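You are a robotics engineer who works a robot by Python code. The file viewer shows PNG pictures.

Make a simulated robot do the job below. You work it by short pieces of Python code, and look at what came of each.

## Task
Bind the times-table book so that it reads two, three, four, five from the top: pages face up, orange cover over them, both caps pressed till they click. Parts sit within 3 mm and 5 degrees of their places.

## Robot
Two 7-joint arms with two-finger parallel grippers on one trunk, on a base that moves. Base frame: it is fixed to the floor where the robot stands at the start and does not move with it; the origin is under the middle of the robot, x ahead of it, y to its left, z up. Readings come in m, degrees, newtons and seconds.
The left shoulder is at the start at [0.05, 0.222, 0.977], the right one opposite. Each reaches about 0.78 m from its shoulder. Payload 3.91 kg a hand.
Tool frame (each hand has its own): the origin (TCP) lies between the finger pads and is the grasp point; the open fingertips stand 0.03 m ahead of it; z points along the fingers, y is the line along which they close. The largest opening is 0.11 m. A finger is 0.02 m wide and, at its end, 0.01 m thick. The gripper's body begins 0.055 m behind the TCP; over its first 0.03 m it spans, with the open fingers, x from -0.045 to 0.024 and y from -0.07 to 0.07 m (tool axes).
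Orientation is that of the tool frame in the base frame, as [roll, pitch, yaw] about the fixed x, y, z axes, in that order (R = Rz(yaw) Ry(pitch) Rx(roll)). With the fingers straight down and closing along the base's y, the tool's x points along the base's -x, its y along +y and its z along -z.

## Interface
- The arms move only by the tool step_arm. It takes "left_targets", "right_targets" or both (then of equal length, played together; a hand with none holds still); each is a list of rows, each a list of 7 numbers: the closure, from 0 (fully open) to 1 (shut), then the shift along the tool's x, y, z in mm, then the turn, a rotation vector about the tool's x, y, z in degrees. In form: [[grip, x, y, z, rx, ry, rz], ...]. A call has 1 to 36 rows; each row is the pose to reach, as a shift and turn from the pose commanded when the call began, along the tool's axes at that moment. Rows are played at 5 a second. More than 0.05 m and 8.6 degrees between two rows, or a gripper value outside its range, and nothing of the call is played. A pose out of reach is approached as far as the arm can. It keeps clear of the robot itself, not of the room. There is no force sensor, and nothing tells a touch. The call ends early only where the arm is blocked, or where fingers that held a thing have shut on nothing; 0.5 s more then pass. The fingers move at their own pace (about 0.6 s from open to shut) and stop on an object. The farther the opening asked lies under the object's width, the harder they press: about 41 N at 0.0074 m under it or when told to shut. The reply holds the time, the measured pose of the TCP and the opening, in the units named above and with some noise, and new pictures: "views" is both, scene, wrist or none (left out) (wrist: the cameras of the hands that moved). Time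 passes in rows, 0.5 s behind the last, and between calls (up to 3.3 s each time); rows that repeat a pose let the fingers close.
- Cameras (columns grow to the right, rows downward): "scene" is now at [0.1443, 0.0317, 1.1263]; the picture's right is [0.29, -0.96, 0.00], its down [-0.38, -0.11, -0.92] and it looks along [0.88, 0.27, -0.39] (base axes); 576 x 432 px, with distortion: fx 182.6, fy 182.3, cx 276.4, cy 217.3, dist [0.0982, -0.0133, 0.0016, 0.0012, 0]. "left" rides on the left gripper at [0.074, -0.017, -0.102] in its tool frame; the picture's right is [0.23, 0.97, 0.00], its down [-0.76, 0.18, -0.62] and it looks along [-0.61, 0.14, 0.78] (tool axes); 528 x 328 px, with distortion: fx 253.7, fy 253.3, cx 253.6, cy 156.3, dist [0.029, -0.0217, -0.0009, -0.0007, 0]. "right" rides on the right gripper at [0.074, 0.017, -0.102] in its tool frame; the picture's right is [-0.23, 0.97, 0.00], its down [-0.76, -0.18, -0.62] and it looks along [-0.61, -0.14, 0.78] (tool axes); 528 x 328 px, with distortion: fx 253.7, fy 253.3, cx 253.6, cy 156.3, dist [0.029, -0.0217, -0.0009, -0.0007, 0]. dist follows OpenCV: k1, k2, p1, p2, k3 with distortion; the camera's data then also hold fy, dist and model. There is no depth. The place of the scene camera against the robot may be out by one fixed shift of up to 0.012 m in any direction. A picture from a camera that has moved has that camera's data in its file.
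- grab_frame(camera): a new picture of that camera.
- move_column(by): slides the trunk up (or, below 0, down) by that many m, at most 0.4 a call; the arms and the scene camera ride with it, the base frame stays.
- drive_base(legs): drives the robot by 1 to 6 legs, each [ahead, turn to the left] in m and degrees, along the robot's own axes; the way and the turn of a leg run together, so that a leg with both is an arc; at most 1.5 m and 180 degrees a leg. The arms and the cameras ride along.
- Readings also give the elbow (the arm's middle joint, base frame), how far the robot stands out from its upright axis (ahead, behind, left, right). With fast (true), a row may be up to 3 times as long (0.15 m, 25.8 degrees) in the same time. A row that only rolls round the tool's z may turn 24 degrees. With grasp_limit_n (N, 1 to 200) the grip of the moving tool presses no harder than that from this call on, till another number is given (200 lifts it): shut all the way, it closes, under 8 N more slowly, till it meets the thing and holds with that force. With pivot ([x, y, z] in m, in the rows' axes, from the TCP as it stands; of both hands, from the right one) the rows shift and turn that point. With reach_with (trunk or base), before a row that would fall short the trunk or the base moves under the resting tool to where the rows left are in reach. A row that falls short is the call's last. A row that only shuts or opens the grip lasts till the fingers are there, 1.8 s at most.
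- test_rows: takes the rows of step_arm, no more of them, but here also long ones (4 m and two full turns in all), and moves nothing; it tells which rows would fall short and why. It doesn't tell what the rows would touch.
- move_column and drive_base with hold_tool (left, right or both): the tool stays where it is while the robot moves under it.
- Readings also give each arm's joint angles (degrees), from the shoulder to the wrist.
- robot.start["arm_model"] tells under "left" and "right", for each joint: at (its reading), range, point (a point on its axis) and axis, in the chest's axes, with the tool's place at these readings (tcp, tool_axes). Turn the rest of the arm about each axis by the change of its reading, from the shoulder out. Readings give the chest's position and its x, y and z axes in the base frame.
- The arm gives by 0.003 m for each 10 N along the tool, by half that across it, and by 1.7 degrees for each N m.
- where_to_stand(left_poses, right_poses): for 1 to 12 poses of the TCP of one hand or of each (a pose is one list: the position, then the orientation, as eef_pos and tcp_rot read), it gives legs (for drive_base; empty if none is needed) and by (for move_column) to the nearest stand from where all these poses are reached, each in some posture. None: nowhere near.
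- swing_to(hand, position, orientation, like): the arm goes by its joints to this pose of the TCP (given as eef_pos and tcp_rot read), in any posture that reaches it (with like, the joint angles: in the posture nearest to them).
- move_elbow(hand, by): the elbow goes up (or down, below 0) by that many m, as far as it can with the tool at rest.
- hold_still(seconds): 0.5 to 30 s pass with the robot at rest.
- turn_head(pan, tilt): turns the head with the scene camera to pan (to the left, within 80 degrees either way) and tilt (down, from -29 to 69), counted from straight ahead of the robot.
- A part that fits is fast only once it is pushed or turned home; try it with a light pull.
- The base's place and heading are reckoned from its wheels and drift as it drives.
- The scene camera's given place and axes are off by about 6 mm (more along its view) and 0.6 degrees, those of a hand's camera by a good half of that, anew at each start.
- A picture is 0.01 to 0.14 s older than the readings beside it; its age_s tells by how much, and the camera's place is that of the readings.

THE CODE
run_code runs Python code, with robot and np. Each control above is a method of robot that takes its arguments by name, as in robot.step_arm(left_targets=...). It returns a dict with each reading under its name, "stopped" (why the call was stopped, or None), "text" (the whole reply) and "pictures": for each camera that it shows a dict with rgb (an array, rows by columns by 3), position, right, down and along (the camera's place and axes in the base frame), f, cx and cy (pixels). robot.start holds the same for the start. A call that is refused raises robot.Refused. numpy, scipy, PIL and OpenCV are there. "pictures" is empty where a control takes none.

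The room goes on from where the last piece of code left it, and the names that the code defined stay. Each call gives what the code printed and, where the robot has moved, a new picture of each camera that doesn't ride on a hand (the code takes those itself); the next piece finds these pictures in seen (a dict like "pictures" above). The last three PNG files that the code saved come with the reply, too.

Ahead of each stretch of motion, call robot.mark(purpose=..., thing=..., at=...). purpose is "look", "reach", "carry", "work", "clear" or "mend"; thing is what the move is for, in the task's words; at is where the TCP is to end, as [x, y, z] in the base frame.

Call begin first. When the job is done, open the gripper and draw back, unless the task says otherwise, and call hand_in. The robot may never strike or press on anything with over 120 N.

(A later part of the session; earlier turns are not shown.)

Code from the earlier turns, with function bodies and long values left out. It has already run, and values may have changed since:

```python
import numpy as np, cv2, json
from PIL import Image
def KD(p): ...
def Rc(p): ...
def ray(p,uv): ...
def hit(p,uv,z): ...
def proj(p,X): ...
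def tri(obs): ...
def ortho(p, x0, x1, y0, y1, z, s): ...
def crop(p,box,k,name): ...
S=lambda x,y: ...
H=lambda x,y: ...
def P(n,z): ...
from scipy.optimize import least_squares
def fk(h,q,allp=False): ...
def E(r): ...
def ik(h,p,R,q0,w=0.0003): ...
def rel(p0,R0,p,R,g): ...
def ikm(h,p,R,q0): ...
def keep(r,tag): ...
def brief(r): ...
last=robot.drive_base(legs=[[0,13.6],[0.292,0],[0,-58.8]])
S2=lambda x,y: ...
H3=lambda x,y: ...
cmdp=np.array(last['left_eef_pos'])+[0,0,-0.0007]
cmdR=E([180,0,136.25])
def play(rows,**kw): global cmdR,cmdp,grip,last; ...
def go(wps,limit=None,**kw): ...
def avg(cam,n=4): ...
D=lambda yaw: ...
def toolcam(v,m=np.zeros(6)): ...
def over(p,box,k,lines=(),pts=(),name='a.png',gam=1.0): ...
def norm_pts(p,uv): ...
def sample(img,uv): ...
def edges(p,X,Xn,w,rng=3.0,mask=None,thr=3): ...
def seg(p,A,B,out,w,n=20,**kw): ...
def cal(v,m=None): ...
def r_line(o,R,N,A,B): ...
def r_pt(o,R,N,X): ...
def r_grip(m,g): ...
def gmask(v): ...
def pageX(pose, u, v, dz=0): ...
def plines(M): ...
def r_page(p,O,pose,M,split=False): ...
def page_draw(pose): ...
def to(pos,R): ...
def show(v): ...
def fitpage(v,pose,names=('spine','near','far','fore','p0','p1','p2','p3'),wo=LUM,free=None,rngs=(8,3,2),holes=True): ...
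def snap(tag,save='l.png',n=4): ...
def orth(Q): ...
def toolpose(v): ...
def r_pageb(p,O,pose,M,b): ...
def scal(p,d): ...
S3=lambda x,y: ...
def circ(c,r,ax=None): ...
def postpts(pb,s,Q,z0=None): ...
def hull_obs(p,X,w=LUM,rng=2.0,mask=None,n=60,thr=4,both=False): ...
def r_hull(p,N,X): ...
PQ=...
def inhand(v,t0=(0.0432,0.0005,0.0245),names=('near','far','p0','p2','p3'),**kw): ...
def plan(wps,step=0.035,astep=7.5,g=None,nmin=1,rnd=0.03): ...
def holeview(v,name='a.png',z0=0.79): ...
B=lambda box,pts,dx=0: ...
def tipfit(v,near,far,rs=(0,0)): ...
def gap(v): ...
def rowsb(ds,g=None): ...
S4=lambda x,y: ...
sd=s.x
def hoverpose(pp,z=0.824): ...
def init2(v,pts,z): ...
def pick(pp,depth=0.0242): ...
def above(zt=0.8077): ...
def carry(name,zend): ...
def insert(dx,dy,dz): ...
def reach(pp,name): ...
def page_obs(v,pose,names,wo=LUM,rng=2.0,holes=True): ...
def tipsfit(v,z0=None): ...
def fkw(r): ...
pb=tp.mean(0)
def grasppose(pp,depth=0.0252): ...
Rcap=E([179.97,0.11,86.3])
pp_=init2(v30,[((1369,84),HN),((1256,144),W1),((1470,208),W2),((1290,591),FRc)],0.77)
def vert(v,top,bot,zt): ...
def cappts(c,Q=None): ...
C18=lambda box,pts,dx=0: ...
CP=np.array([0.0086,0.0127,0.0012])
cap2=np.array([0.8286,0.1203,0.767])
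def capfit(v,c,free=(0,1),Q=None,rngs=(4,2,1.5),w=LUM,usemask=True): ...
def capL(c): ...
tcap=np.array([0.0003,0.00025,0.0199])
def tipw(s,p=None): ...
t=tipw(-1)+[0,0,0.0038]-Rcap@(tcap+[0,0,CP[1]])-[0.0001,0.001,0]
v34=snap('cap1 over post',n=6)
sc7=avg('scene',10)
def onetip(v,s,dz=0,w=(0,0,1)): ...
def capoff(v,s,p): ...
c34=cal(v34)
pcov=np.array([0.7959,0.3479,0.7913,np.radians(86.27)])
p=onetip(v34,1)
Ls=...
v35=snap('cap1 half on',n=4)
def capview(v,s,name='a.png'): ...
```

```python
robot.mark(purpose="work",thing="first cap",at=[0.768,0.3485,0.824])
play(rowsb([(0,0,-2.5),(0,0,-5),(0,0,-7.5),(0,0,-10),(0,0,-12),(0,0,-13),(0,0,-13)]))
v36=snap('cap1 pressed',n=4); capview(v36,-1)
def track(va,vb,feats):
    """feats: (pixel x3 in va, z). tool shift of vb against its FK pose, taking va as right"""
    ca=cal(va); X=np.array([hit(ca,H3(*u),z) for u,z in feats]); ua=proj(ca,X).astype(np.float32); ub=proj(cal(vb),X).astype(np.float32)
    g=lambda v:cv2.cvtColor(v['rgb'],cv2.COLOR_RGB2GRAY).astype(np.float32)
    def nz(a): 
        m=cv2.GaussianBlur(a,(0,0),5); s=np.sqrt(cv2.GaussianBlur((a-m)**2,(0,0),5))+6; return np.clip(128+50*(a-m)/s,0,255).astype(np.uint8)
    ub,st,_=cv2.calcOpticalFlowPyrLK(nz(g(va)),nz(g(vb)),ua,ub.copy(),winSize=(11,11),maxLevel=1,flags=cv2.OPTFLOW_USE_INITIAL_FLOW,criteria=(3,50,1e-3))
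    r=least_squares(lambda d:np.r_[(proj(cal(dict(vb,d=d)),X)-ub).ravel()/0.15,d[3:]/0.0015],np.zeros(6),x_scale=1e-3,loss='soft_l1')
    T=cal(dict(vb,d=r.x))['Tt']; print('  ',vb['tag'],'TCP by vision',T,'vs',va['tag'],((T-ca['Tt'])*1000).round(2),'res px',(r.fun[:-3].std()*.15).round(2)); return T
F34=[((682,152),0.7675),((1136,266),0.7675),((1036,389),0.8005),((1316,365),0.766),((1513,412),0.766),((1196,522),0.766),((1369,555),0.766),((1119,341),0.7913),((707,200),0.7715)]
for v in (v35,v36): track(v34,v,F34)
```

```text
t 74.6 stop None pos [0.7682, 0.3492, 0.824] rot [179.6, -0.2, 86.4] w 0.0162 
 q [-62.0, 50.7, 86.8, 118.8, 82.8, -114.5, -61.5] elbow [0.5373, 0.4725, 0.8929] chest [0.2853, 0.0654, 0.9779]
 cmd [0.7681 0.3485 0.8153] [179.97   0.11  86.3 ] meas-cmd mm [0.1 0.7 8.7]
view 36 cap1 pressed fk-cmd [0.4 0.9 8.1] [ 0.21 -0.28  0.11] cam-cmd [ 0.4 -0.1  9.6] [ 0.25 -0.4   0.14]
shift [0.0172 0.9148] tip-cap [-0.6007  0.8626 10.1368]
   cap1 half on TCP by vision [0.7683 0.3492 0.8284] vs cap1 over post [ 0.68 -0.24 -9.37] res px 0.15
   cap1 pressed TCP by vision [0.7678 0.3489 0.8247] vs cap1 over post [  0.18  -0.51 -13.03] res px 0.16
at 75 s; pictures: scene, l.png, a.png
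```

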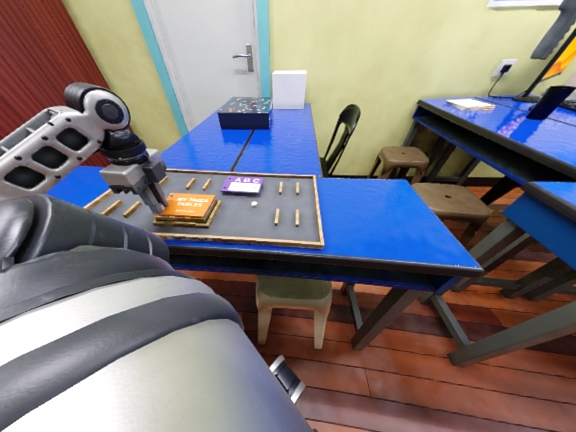

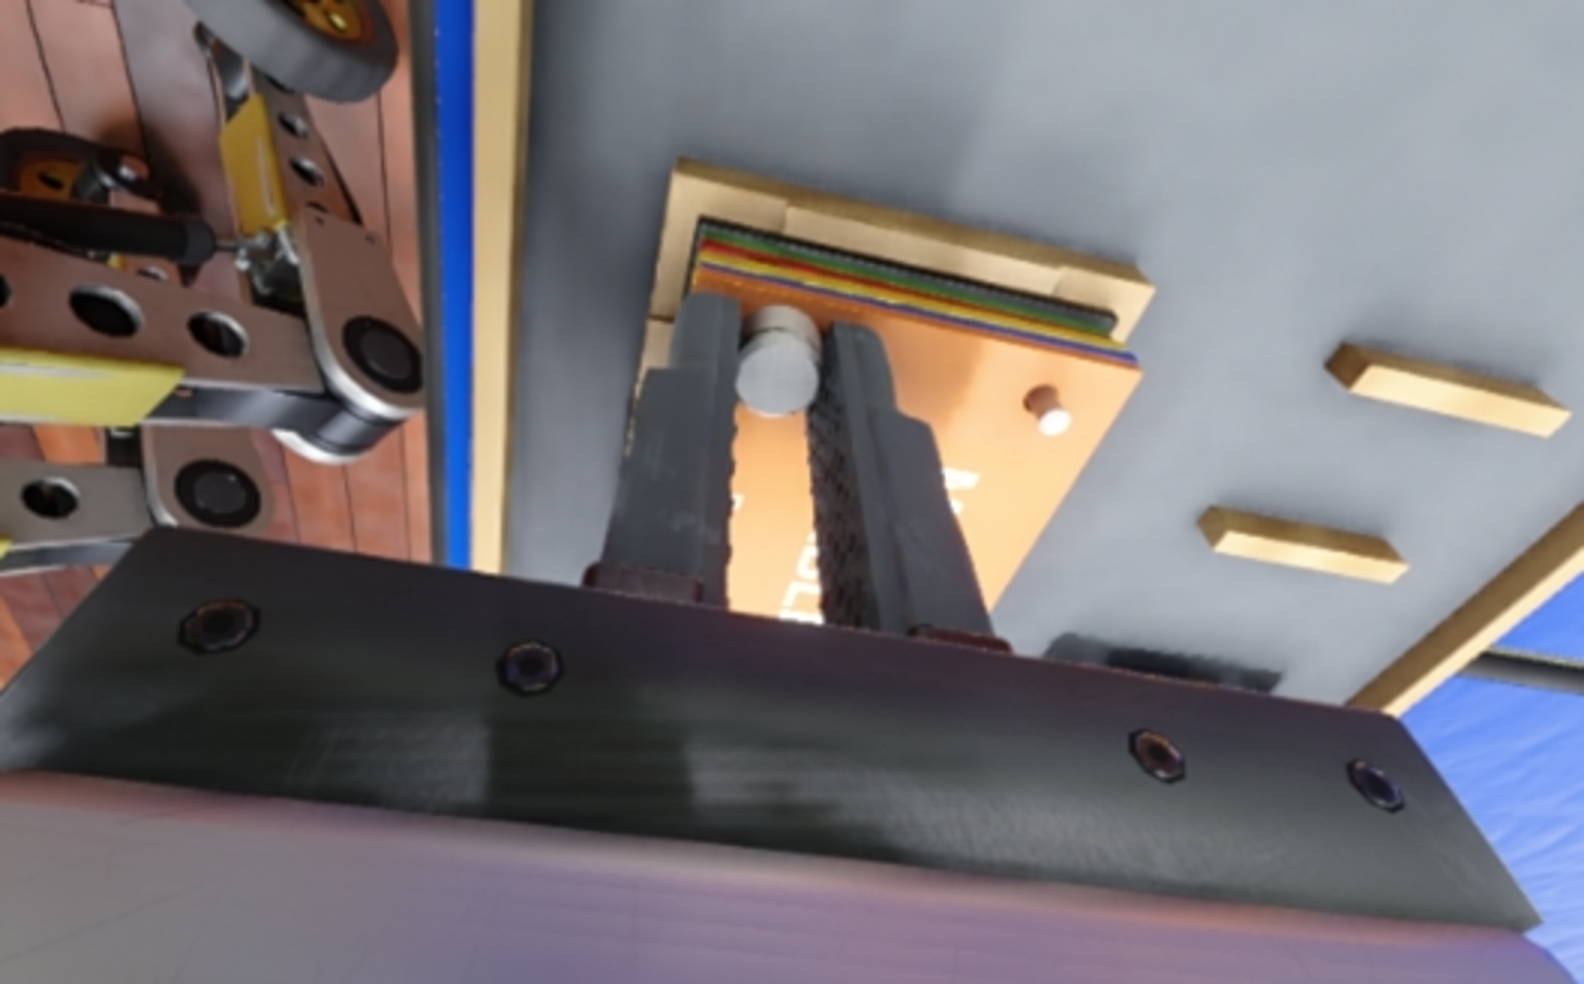

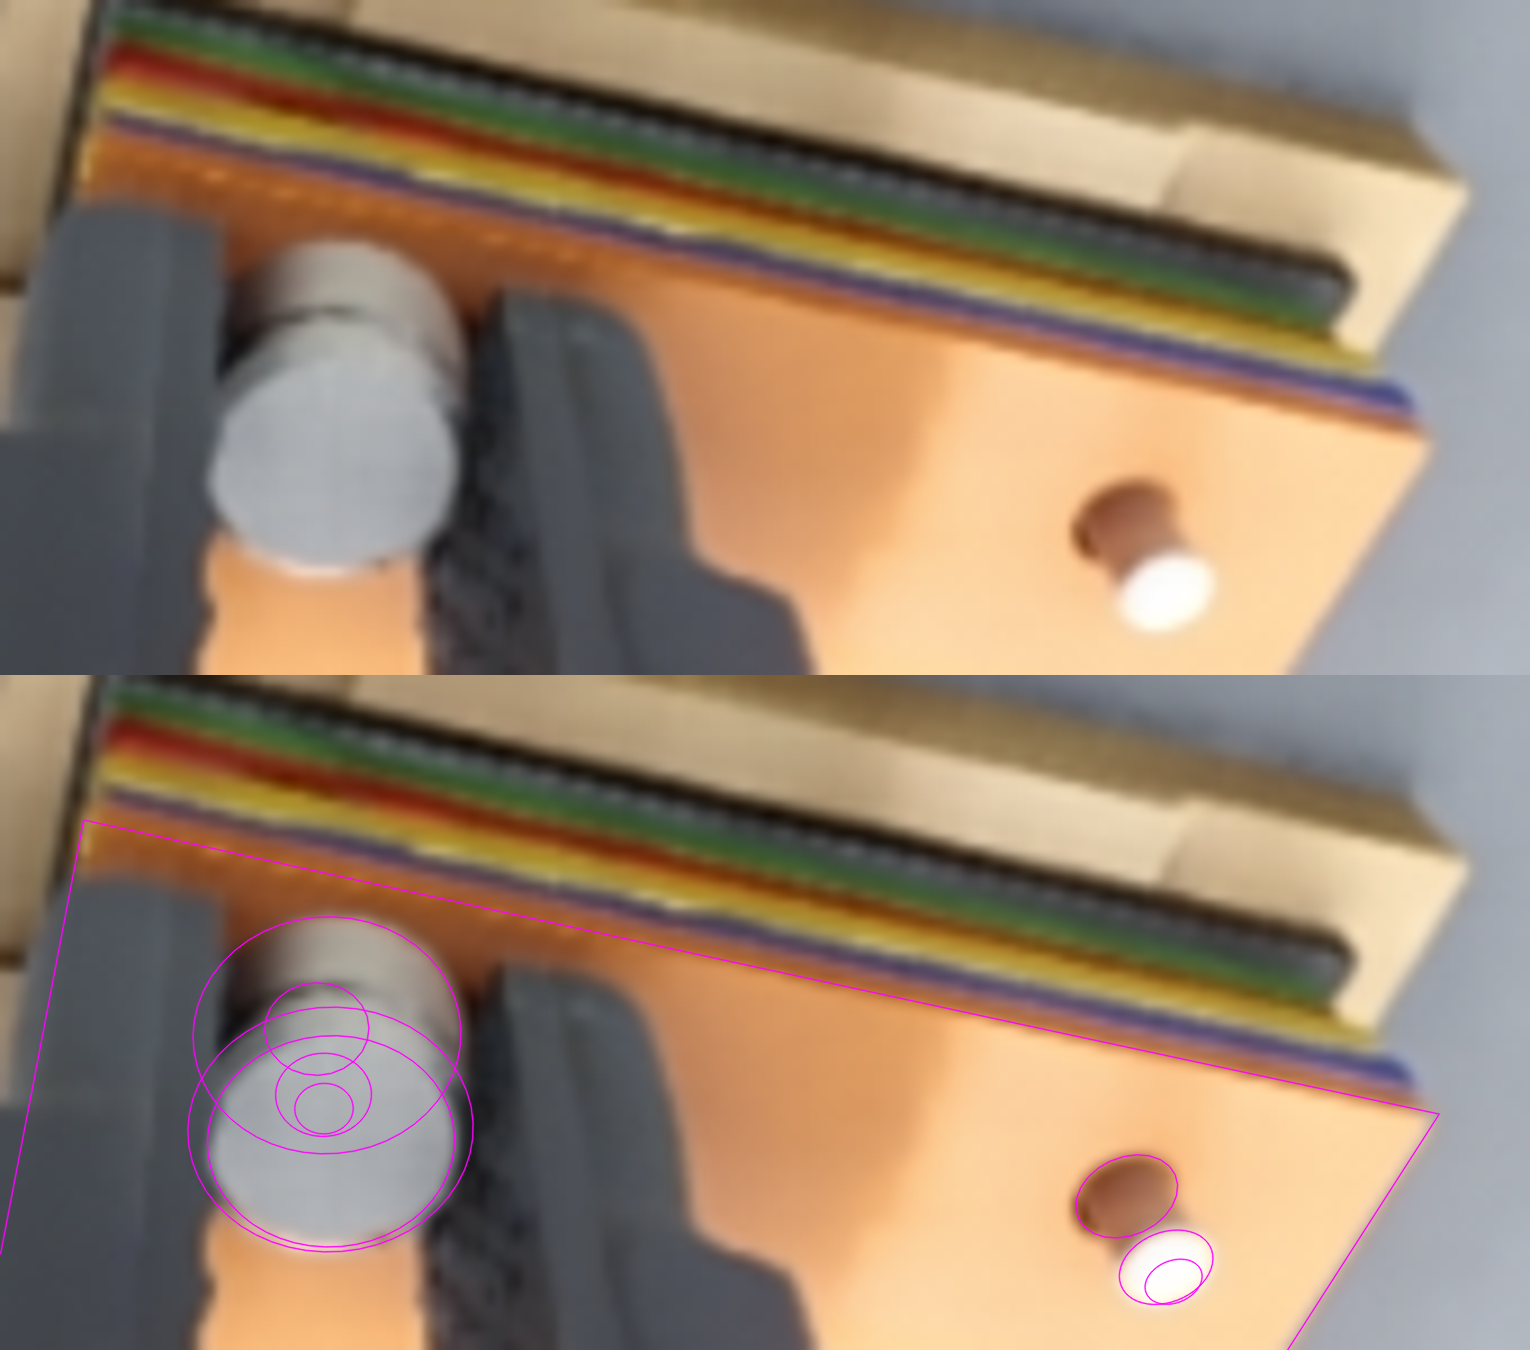

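```python
robot.mark(purpose="work",thing="first cap",at=[0.768,0.3485,0.827])
play(rowsb([(0,0,3),(0,0,6.5),(0,0,9),(0,0,10.6),(0,0,11.7),(0,0,11.7)]))
v37=snap('cap1 pulled',n=4); capview(v37,-1)
FIX=[F34[i] for i in (0,1,3,4,5,6)]
track(v34,v36,FIX); track(v34,v37,FIX)
def flow(va,vb,us):
    g=lambda v:cv2.cvtColor(v['rgb'],cv2.COLOR_RGB2GRAY).astype(np.float32)
    def nz(a): 
        m=cv2.GaussianBlur(a,(0,0),5); s=np.sqrt(cv2.GaussianBlur((a-m)**2,(0,0),5))+6; return np.clip(128+50*(a-m)/s,0,255).astype(np.uint8)
    ua=np.array([H3(*u) for u in us.values()],np.float32)
    ub,st,_=cv2.calcOpticalFlowPyrLK(nz(g(va)),nz(g(vb)),ua,None,winSize=(11,11),maxLevel=1,criteria=(3,50,1e-3))
    for k,d in zip(us,ub-ua): print('   ',k,d.round(2))
flow(v36,v37,dict(jigN=(678,166),jigF=(1154,290),tip=(1051,422),coverF=(1141,373),letter=(972,478),captop=(776,410),capfront=(780,328),rest=(1549,437)))
```

```text
t 75.9 stop None pos [0.7672, 0.3484, 0.8246] rot [180.0, -0.1, 86.5] w 0.0162 
 q [-61.8, 51.0, 87.1, 118.7, 83.3, -115.2, -61.2] elbow [0.5377, 0.4737, 0.8965] chest [0.2867, 0.066, 0.9777]
 cmd [0.7681 0.3485 0.827 ] [179.97   0.11  86.3 ] meas-cmd mm [-0.9 -0.1 -2.4]
view 37 cap1 pulled fk-cmd [-0.4  0.1 -1.3] [0.1  0.06 0.12] cam-cmd [ 0.4  0.8 -1.8] [0.12 0.08 0.12]
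shift [ 0.4672 -1.3585] tip-cap [ 0.7711 -0.5447  7.7512]
   cap1 pressed TCP by vision [0.768  0.349  0.8247] vs cap1 over post [  0.43  -0.42 -13.02] res px 0.09
   cap1 pulled TCP by vision [0.7682 0.3488 0.825 ] vs cap1 over post [  0.64  -0.6  -12.8 ] res px 0.06
    jigN [ 0.33 -0.68]
    jigF [ 0.65 -0.23]
    tip [0.01 0.31]
    coverF [0.42 0.36]
    letter [0.03 0.03]
    captop [-0.    0.04]
    capfront [ 0.16 -0.01]
    rest [1.56 0.58]
at 76 s; pictures: scene, l.png, a.png
```

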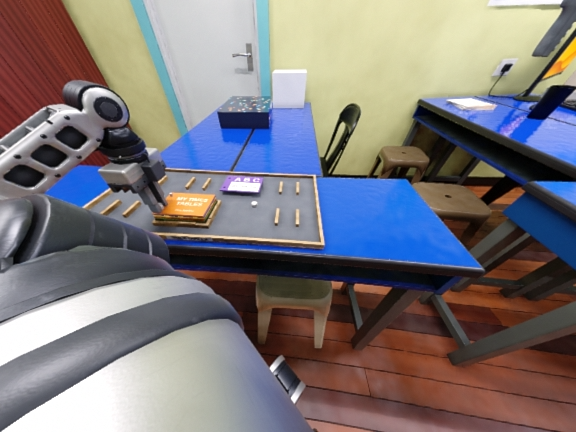

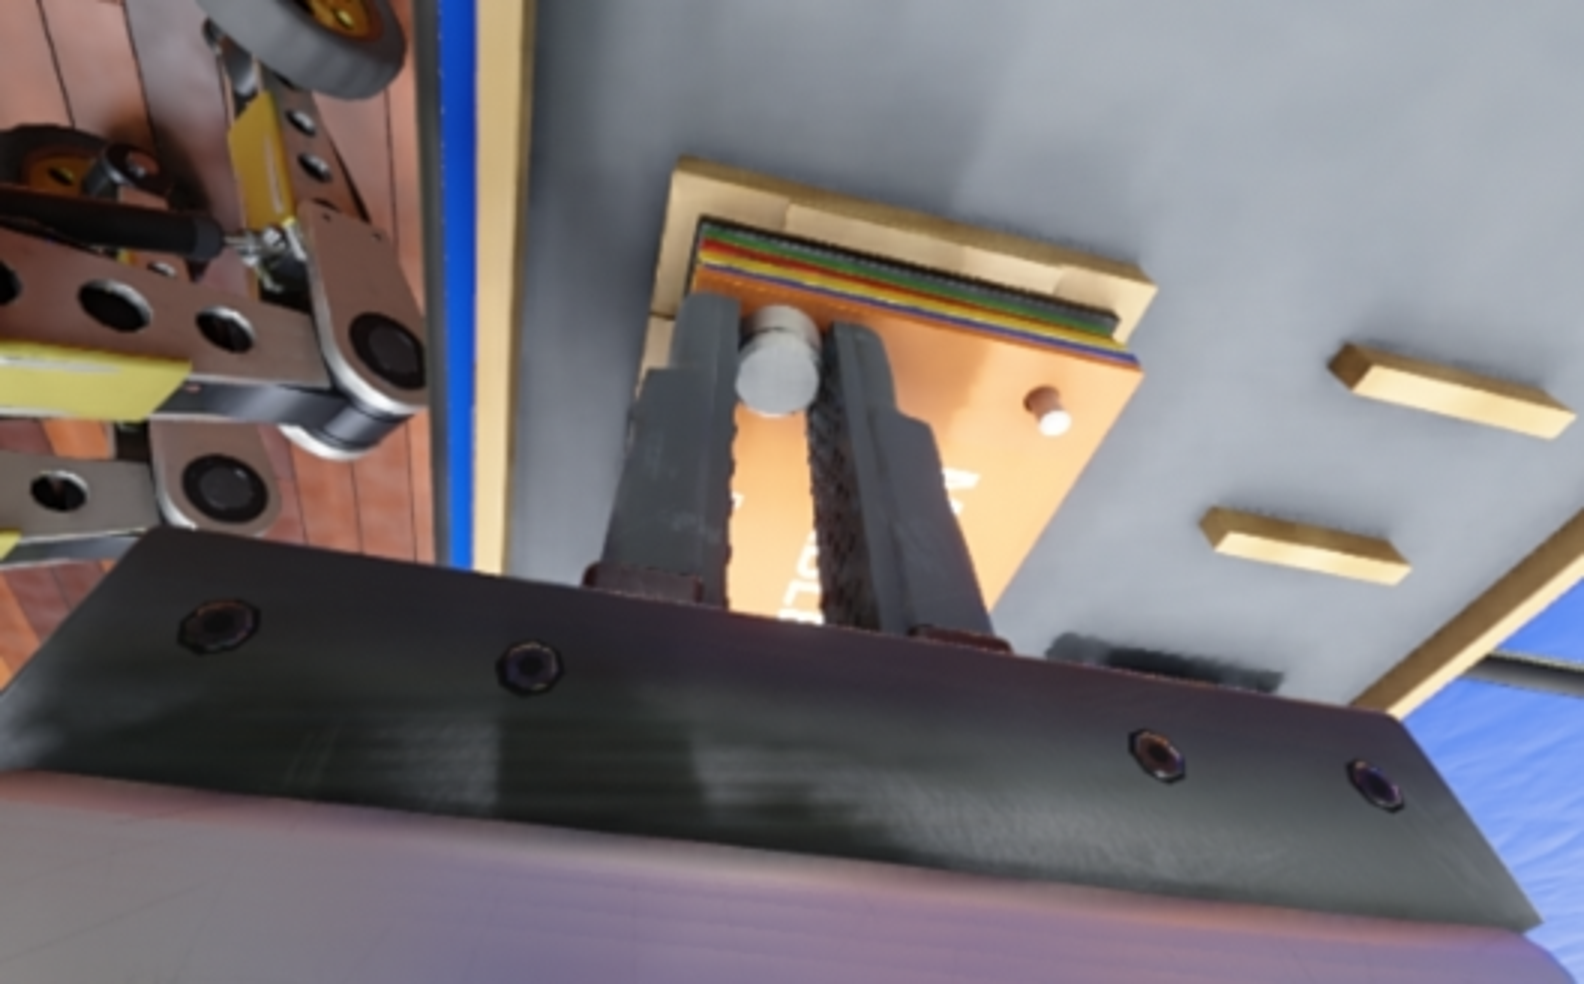

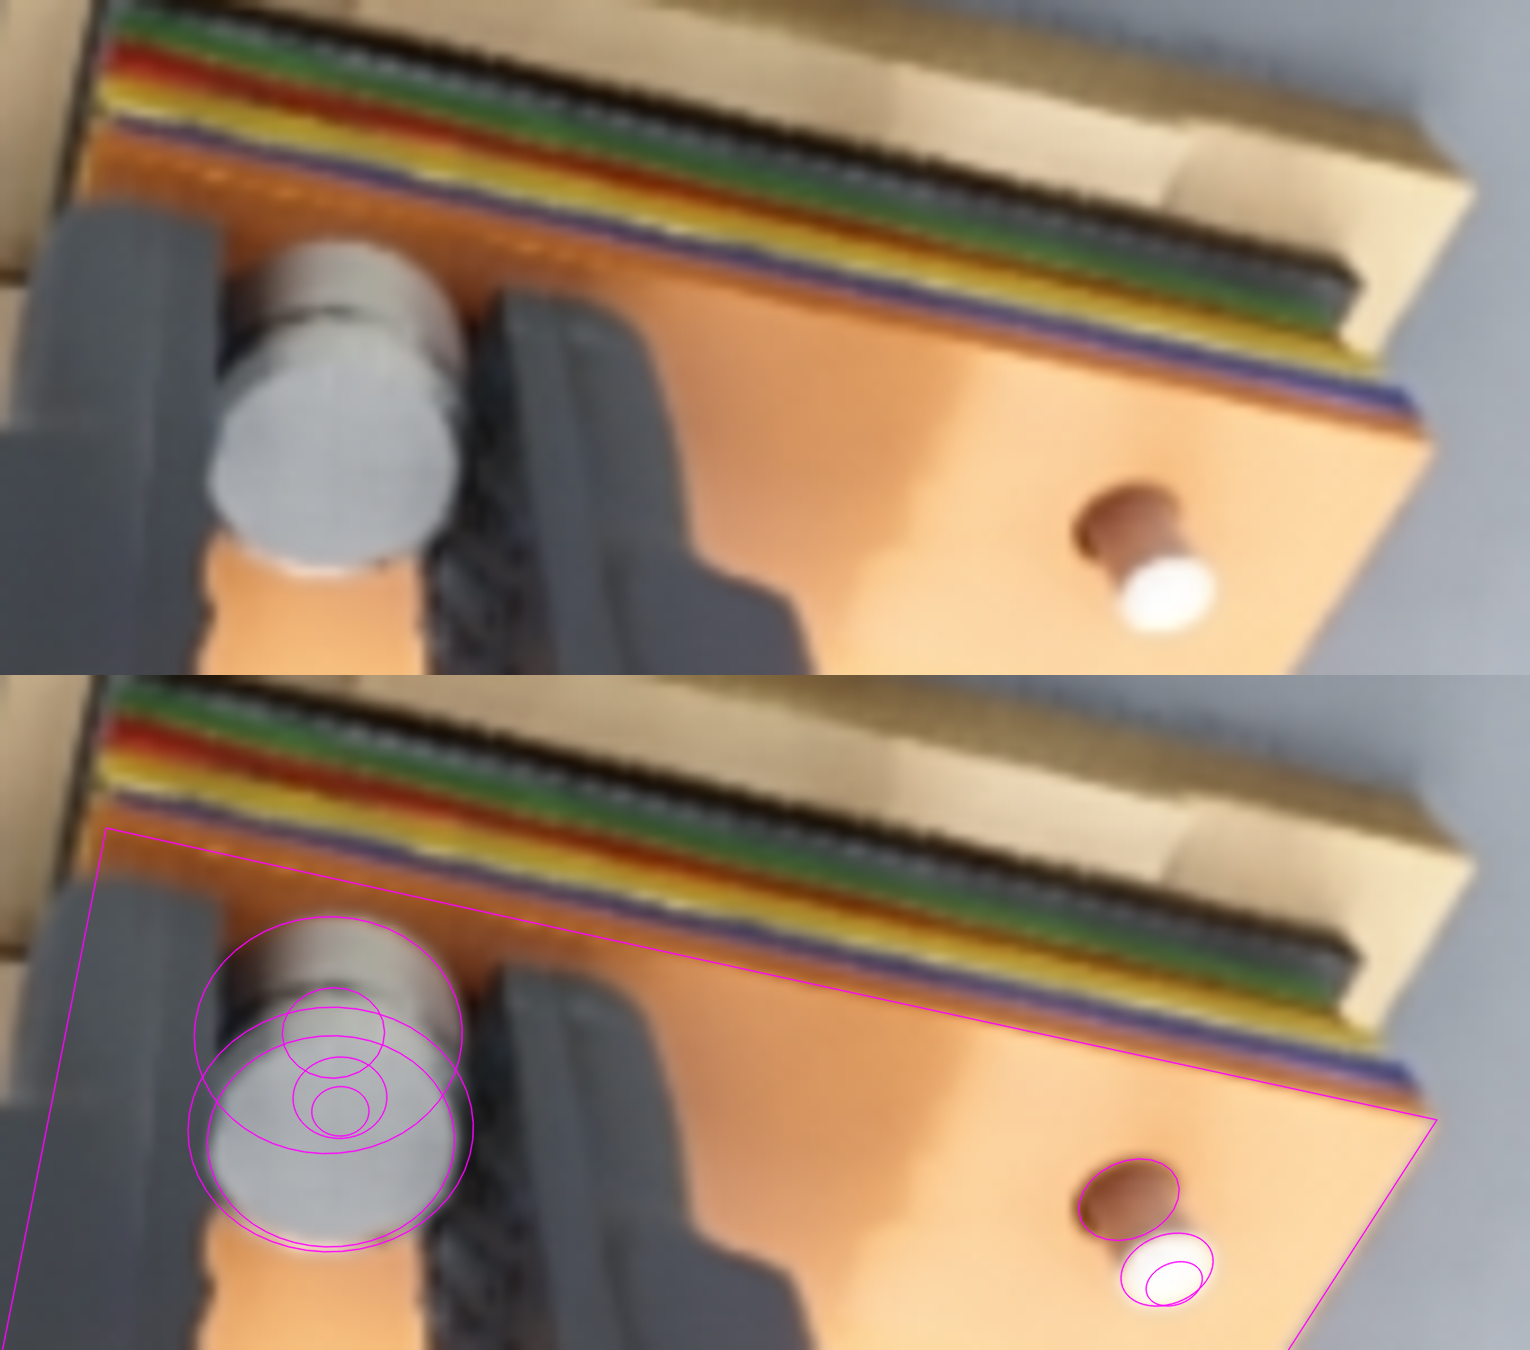

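```python
play(rowsb([(0,0,1),(0,0,2),(0,0,2)]))
v38=snap('cap1 pulled more',n=4)
track(v34,v38,FIX)
flow(v36,v38,dict(jigN=(678,166),jigF=(1154,290),tip=(1051,422),coverF=(1141,373),coverN=(700,262),letter=(972,478),captop=(776,410),capfront=(780,328),rest=(1549,437)))
Image.fromarray(np.vstack([over(v,(205,45,395,150),7,name=None) for v in (v36,v38)])).save('a.png')
```

```text
t 76.6 stop None pos [0.7685, 0.3483, 0.8276] rot [-179.9, -0.2, 86.5] w 0.0162 
 q [-61.8, 51.2, 87.4, 118.6, 83.4, -115.5, -61.1] elbow [0.5364, 0.4732, 0.8949] chest [0.2868, 0.0661, 0.9778]
 cmd [0.7681 0.3485 0.829 ] [179.97   0.11  86.3 ] meas-cmd mm [ 0.4 -0.2 -1.4]
view 38 cap1 pulled more fk-cmd [-0.1  0.4 -1.5] [0.18 0.04 0.18] cam-cmd [-0.7  0.8 -2.4] [0.3  0.1  0.17]
   cap1 pulled more TCP by vision [0.7682 0.3491 0.8269] vs cap1 over post [  0.58  -0.34 -10.91] res px 0.07
    jigN [ 0.92 -1.1 ]
    jigF [-0.74 -0.84]
    tip [-0.11  0.05]
    coverF [ 0.2  -0.07]
    coverN [-0.14  0.08]
    letter [-0.1  -0.36]
    captop [0.   0.02]
    capfront [-0.23 -0.03]
    rest [-0.5  -0.19]
at 77 s; pictures: scene, l.png, a.png
```

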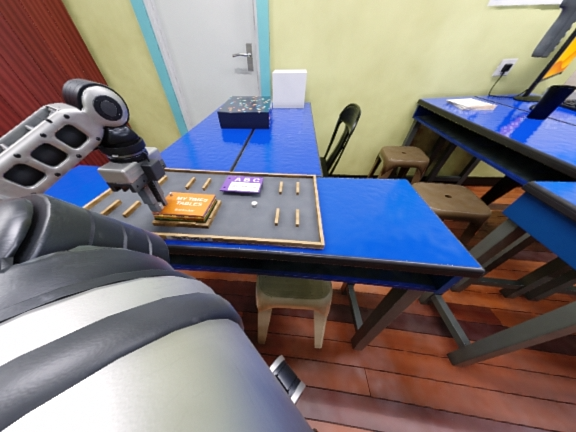

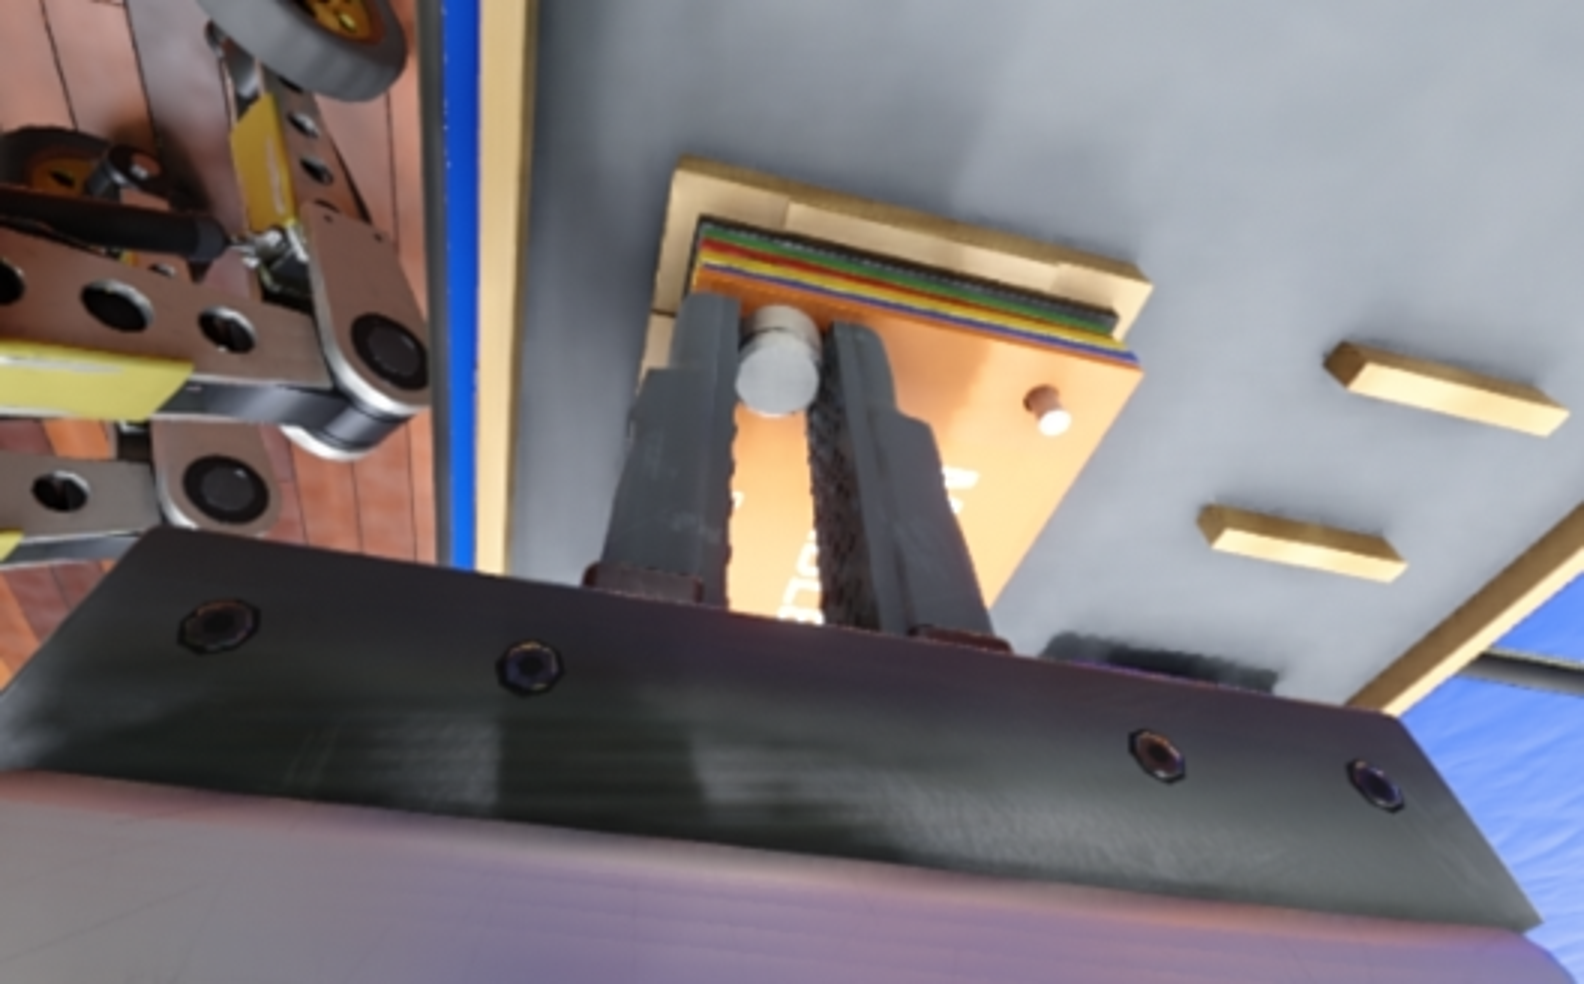

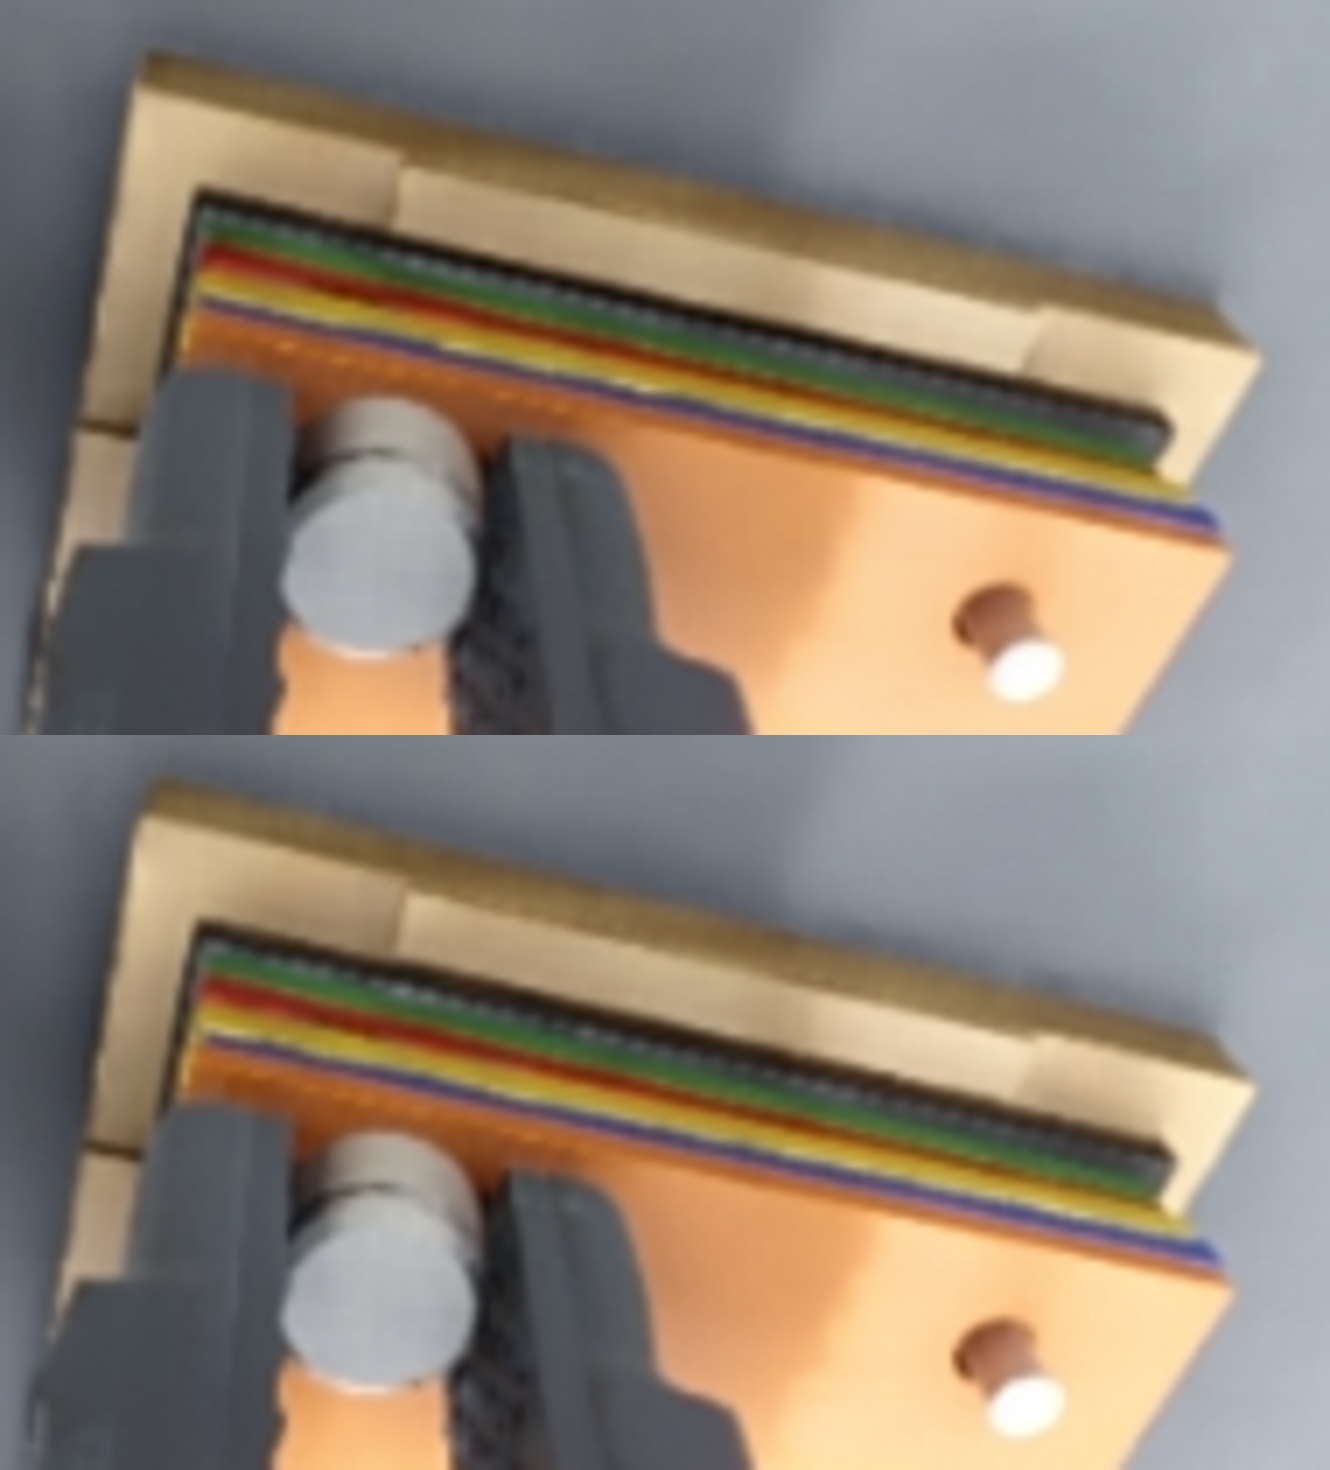

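```python
robot.mark(purpose="clear",thing="first cap",at=[0.768,0.3485,0.8248])
play(rowsb([(0,0,-2.2),(0,0,-3.8),(0,0,-4.3)])+rowsb([(0,0,-4.3)],g=0.66),grasp_limit_n=200)
v39=snap('cap1 released','a.png'); T39=track(v34,v39,FIX)
c39=cal(v39); v39['d']=np.r_[T39-c39['Tt'],0,0,0]
p=onetip(v39,1); print('post shift',(p-pb)[:2]*1000); capfit(v39,tipw(-1)+[0,0,0.0035],(0,1,2),w=(0,0,1),rngs=(2,1.5)); print(tipw(-1,p))
assert last['left_gripper_width']>0.03
t=np.array([0.8291,0.1196,0.7883])
robot.mark(purpose="reach",thing="second cap",at=t.tolist())
go([(np.r_[cmdp[:2],0.856],cmdR),([0.805,0.21,0.846],Rcap),(np.r_[t[:2],0.828],Rcap),(t,Rcap)],rnd=[0.014,0.04,0.02])
v40=snap('cap2 down',n=6)
q,_=fitpage(v40,pp_,names=('p0','p1','p2','p3','far','fore'),rngs=(2,2,1.5),wo=(0,-1,1),holes=False)
capfit(v40,cap2); capfit(v40,cap2,(0,1,2))
```

```text
t 77.7 stop None pos [0.7683, 0.3492, 0.8239] rot [180.0, -0.1, 86.4] w 0.0371 
 q [-61.8, 50.9, 86.8, 118.5, 83.0, -114.9, -61.5] elbow [0.5342, 0.4736, 0.8942] chest [0.2866, 0.066, 0.9778]
 cmd [0.7681 0.3485 0.8247] [179.97   0.11  86.3 ] meas-cmd mm [ 0.2  0.7 -0.8]
view 39 cap1 released fk-cmd [ 0.4  1.  -0.7] [0.11 0.04 0.12] cam-cmd [ 1.3  0.2 -1.5] [0.08 0.07 0.13]
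   cap1 released TCP by vision [0.769  0.3494 0.8238] vs cap1 over post [  1.38  -0.07 -13.95] res px 0.08
post shift [ 1.0769 -0.0466]
  cap [0.7692 0.3496 0.8045] in tool [ 0.2   0.22 19.28] n 48 res -0.06 0.46
[0.7693 0.3496 0.8009]
Traceback (most recent call last):
  File "code60", line 10, in <module>
    go([(np.r_[cmdp[:2],0.856],cmdR),([0.805,0.21,0.846],Rcap),(np.r_[t[:2],0.828],Rcap),(t,Rcap)],rnd=[0.014,0.04,0.02])
    ~~^^^^^^^^^^^^^^^^^^^^^^^^^^^^^^^^^^^^^^^^^^^^^^^^^^^^^^^^^^^^^^^^^^^^^^^^^^^^^^^^^^^^^^^^^^^^^^^^^^^^^^^^^^^^^^^^^^^
  File "code13", line 37, in go
    if 'every row is in reach' not in t: raise RuntimeError(t)
                                         ^^^^^^^^^^^^^^^^^^^^^
RuntimeError: left hand would fall short: row 2 (row 2: joint 1, 6 at its end (1 is at the shoulder); short by 0.008 m and 0.0 degrees; another posture of the arm reaches the last pose; with reach_with the robot looks for a place from which the rows are in reach)
at 78 s; pictures: scene, a.png
```

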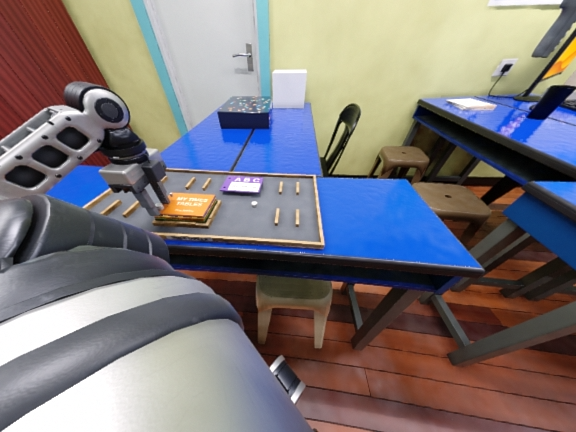

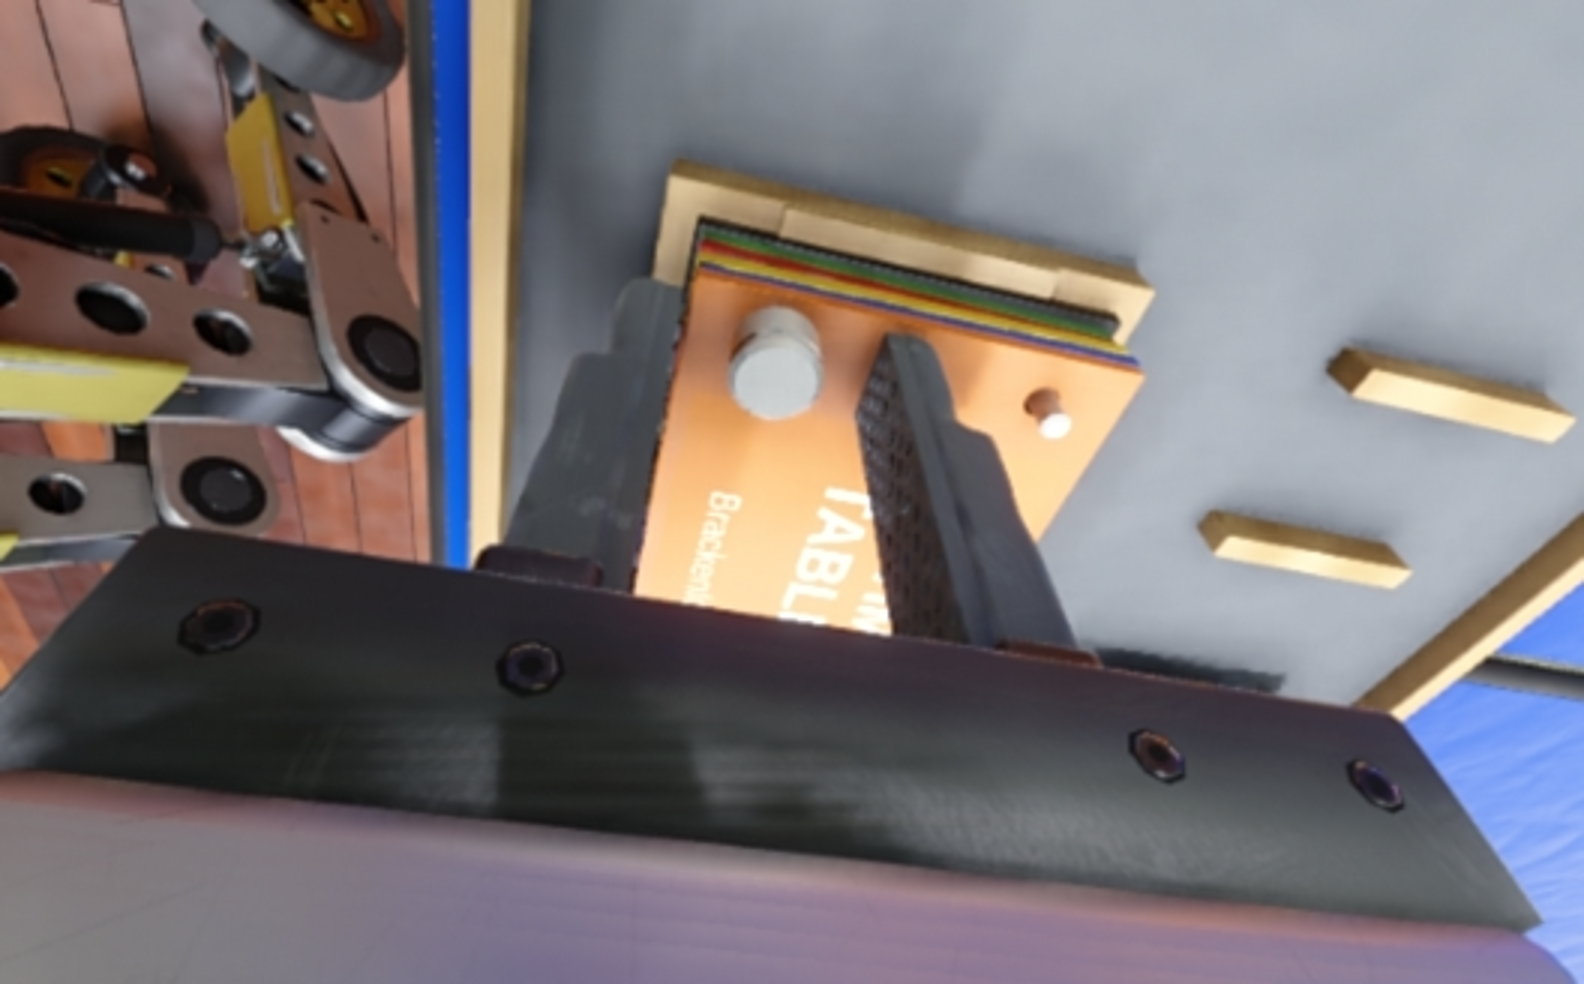

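```python
robot.mark(purpose="reach",thing="second cap",at=t.tolist())
go([(cmdp+[0,-0.004,0.011],cmdR),(cmdp+[0.002,-0.045,0.021],cmdR),([0.803,0.20,0.843],Rcap),(np.r_[t[:2],0.826],Rcap),(t,Rcap)],rnd=[0.005,0.02,0.04,0.02],step=0.03)
v40=snap('cap2 down',n=6)
q,_=fitpage(v40,pp_,names=('p0','p1','p2','p3','far','fore'),rngs=(2,2,1.5),wo=(0,-1,1),holes=False)
capfit(v40,cap2); capfit(v40,cap2,(0,1,2))
```

```text
t 80.6 stop None pos [0.8302, 0.1185, 0.7872] rot [180.0, -0.1, 86.5] w 0.0371 
 q [-54.1, 93.7, 52.6, 112.1, 91.5, -87.8, -24.8] elbow [0.7088, 0.3832, 0.9857] chest [0.2866, 0.0661, 0.978]
 cmd [0.8291 0.1196 0.7883] [179.97   0.11  86.3 ] meas-cmd mm [ 1.1 -1.1 -1.1]
view 40 cap2 down fk-cmd [ 0.5  0.3 -1.1] [0.14 0.11 0.15] cam-cmd [ 1.6  0.3 -1.1] [ 0.09 -0.01  0.03]
   {'fore': (22, 0.34, 0.24), 'far': (7, 0.29, 0.06), 'p1': (23, -0.23, 0.12), 'p2': (19, 0.02, 0.06), 'p3': (17, -0.12, 0.06)}
  pose [0.9334 0.2225 0.7701] [84.85] in tool mm [108.81  97.25  17.08]
Traceback (most recent call last):
  File "code61", line 6, in <module>
    capfit(v40,cap2); capfit(v40,cap2,(0,1,2))
    ~~~~~~^^^^^^^^^^
  File "code52", line 11, in capfit
    N=norm_pts(v,hull_obs(p,cappts(c,Q)[48:],w=w,rng=rg))
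  File "code16", line 4, in norm_pts
    K,Dd=KD(p); n=cv2.undistortPointsIter(np.array(uv,float).reshape(-1,1,2),K,Dd,None,None,(3,50,1e-10))[:,0]
                  ~~~~~~~~~~~~~~~~~~~~~~~^^^^^^^^^^^^^^^^^^^^^^^^^^^^^^^^^^^^^^^^^^^^^^^^^^^^^^^^^^^^^^^^
cv2.error: OpenCV(4.12.0) /io/opencv/modules/calib3d/src/undistort.dispatch.cpp:347: error: (-215:Assertion failed) CV_IS_MAT(_src) && CV_IS_MAT(_dst) && (_src->rows == 1 || _src->cols == 1) && (_dst->rows == 1 || _dst->cols == 1) && _src->cols + _src->rows - 1 == _dst->rows + _dst->cols - 1 && (CV_MAT_TYPE(_src->type) == CV_32FC2 || CV_MAT_TYPE(_src->type) == CV_64FC2) && (CV_MAT_TYPE(_dst->type) == CV_32FC2 || CV_MAT_TYPE(_dst->type) == CV_64FC2) in function 'cvUndistortPointsInternal'
at 81 s; pictures: scene, l.png
```

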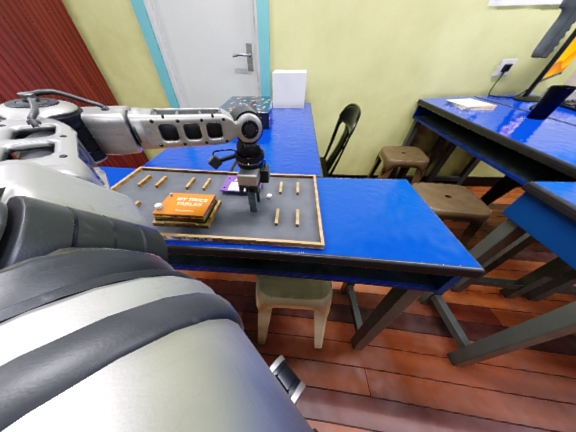

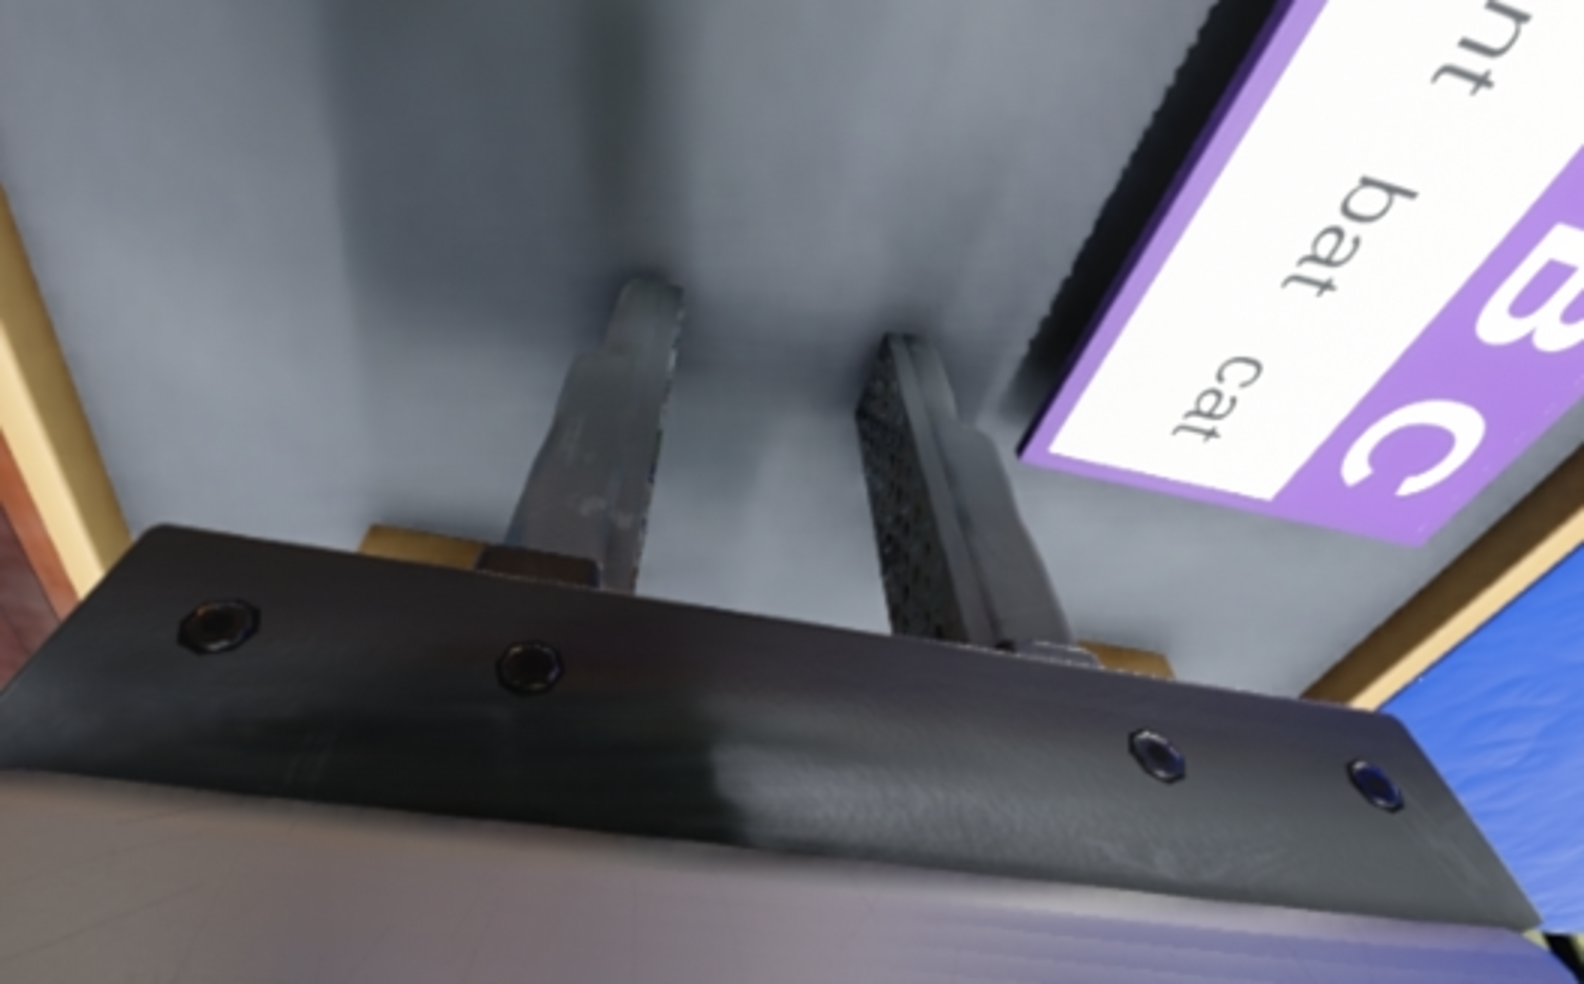

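```python
sc8=avg('scene',12); over(sc8,(235,170,305,220),20,name='a.png')
v41=snap('cap2 missing',n=3)
print(hit(scal(sc8,sd),(268.8,194.5),0.767),hit(scal(sc8,sd),(268.8,195.5),0.761))
over(sc8,(140,180,230,235),16,name='b.png');
```

```text
view 41 cap2 missing fk-cmd [ 0.5  0.3 -1.1] [0.14 0.11 0.15] cam-cmd [ 1.6  0.3 -1.1] [ 0.09 -0.01  0.03]
[0.8687 0.0796 0.767 ] [0.8718 0.08   0.761 ]
at 81 s; pictures: a.png, l.png, b.png
```

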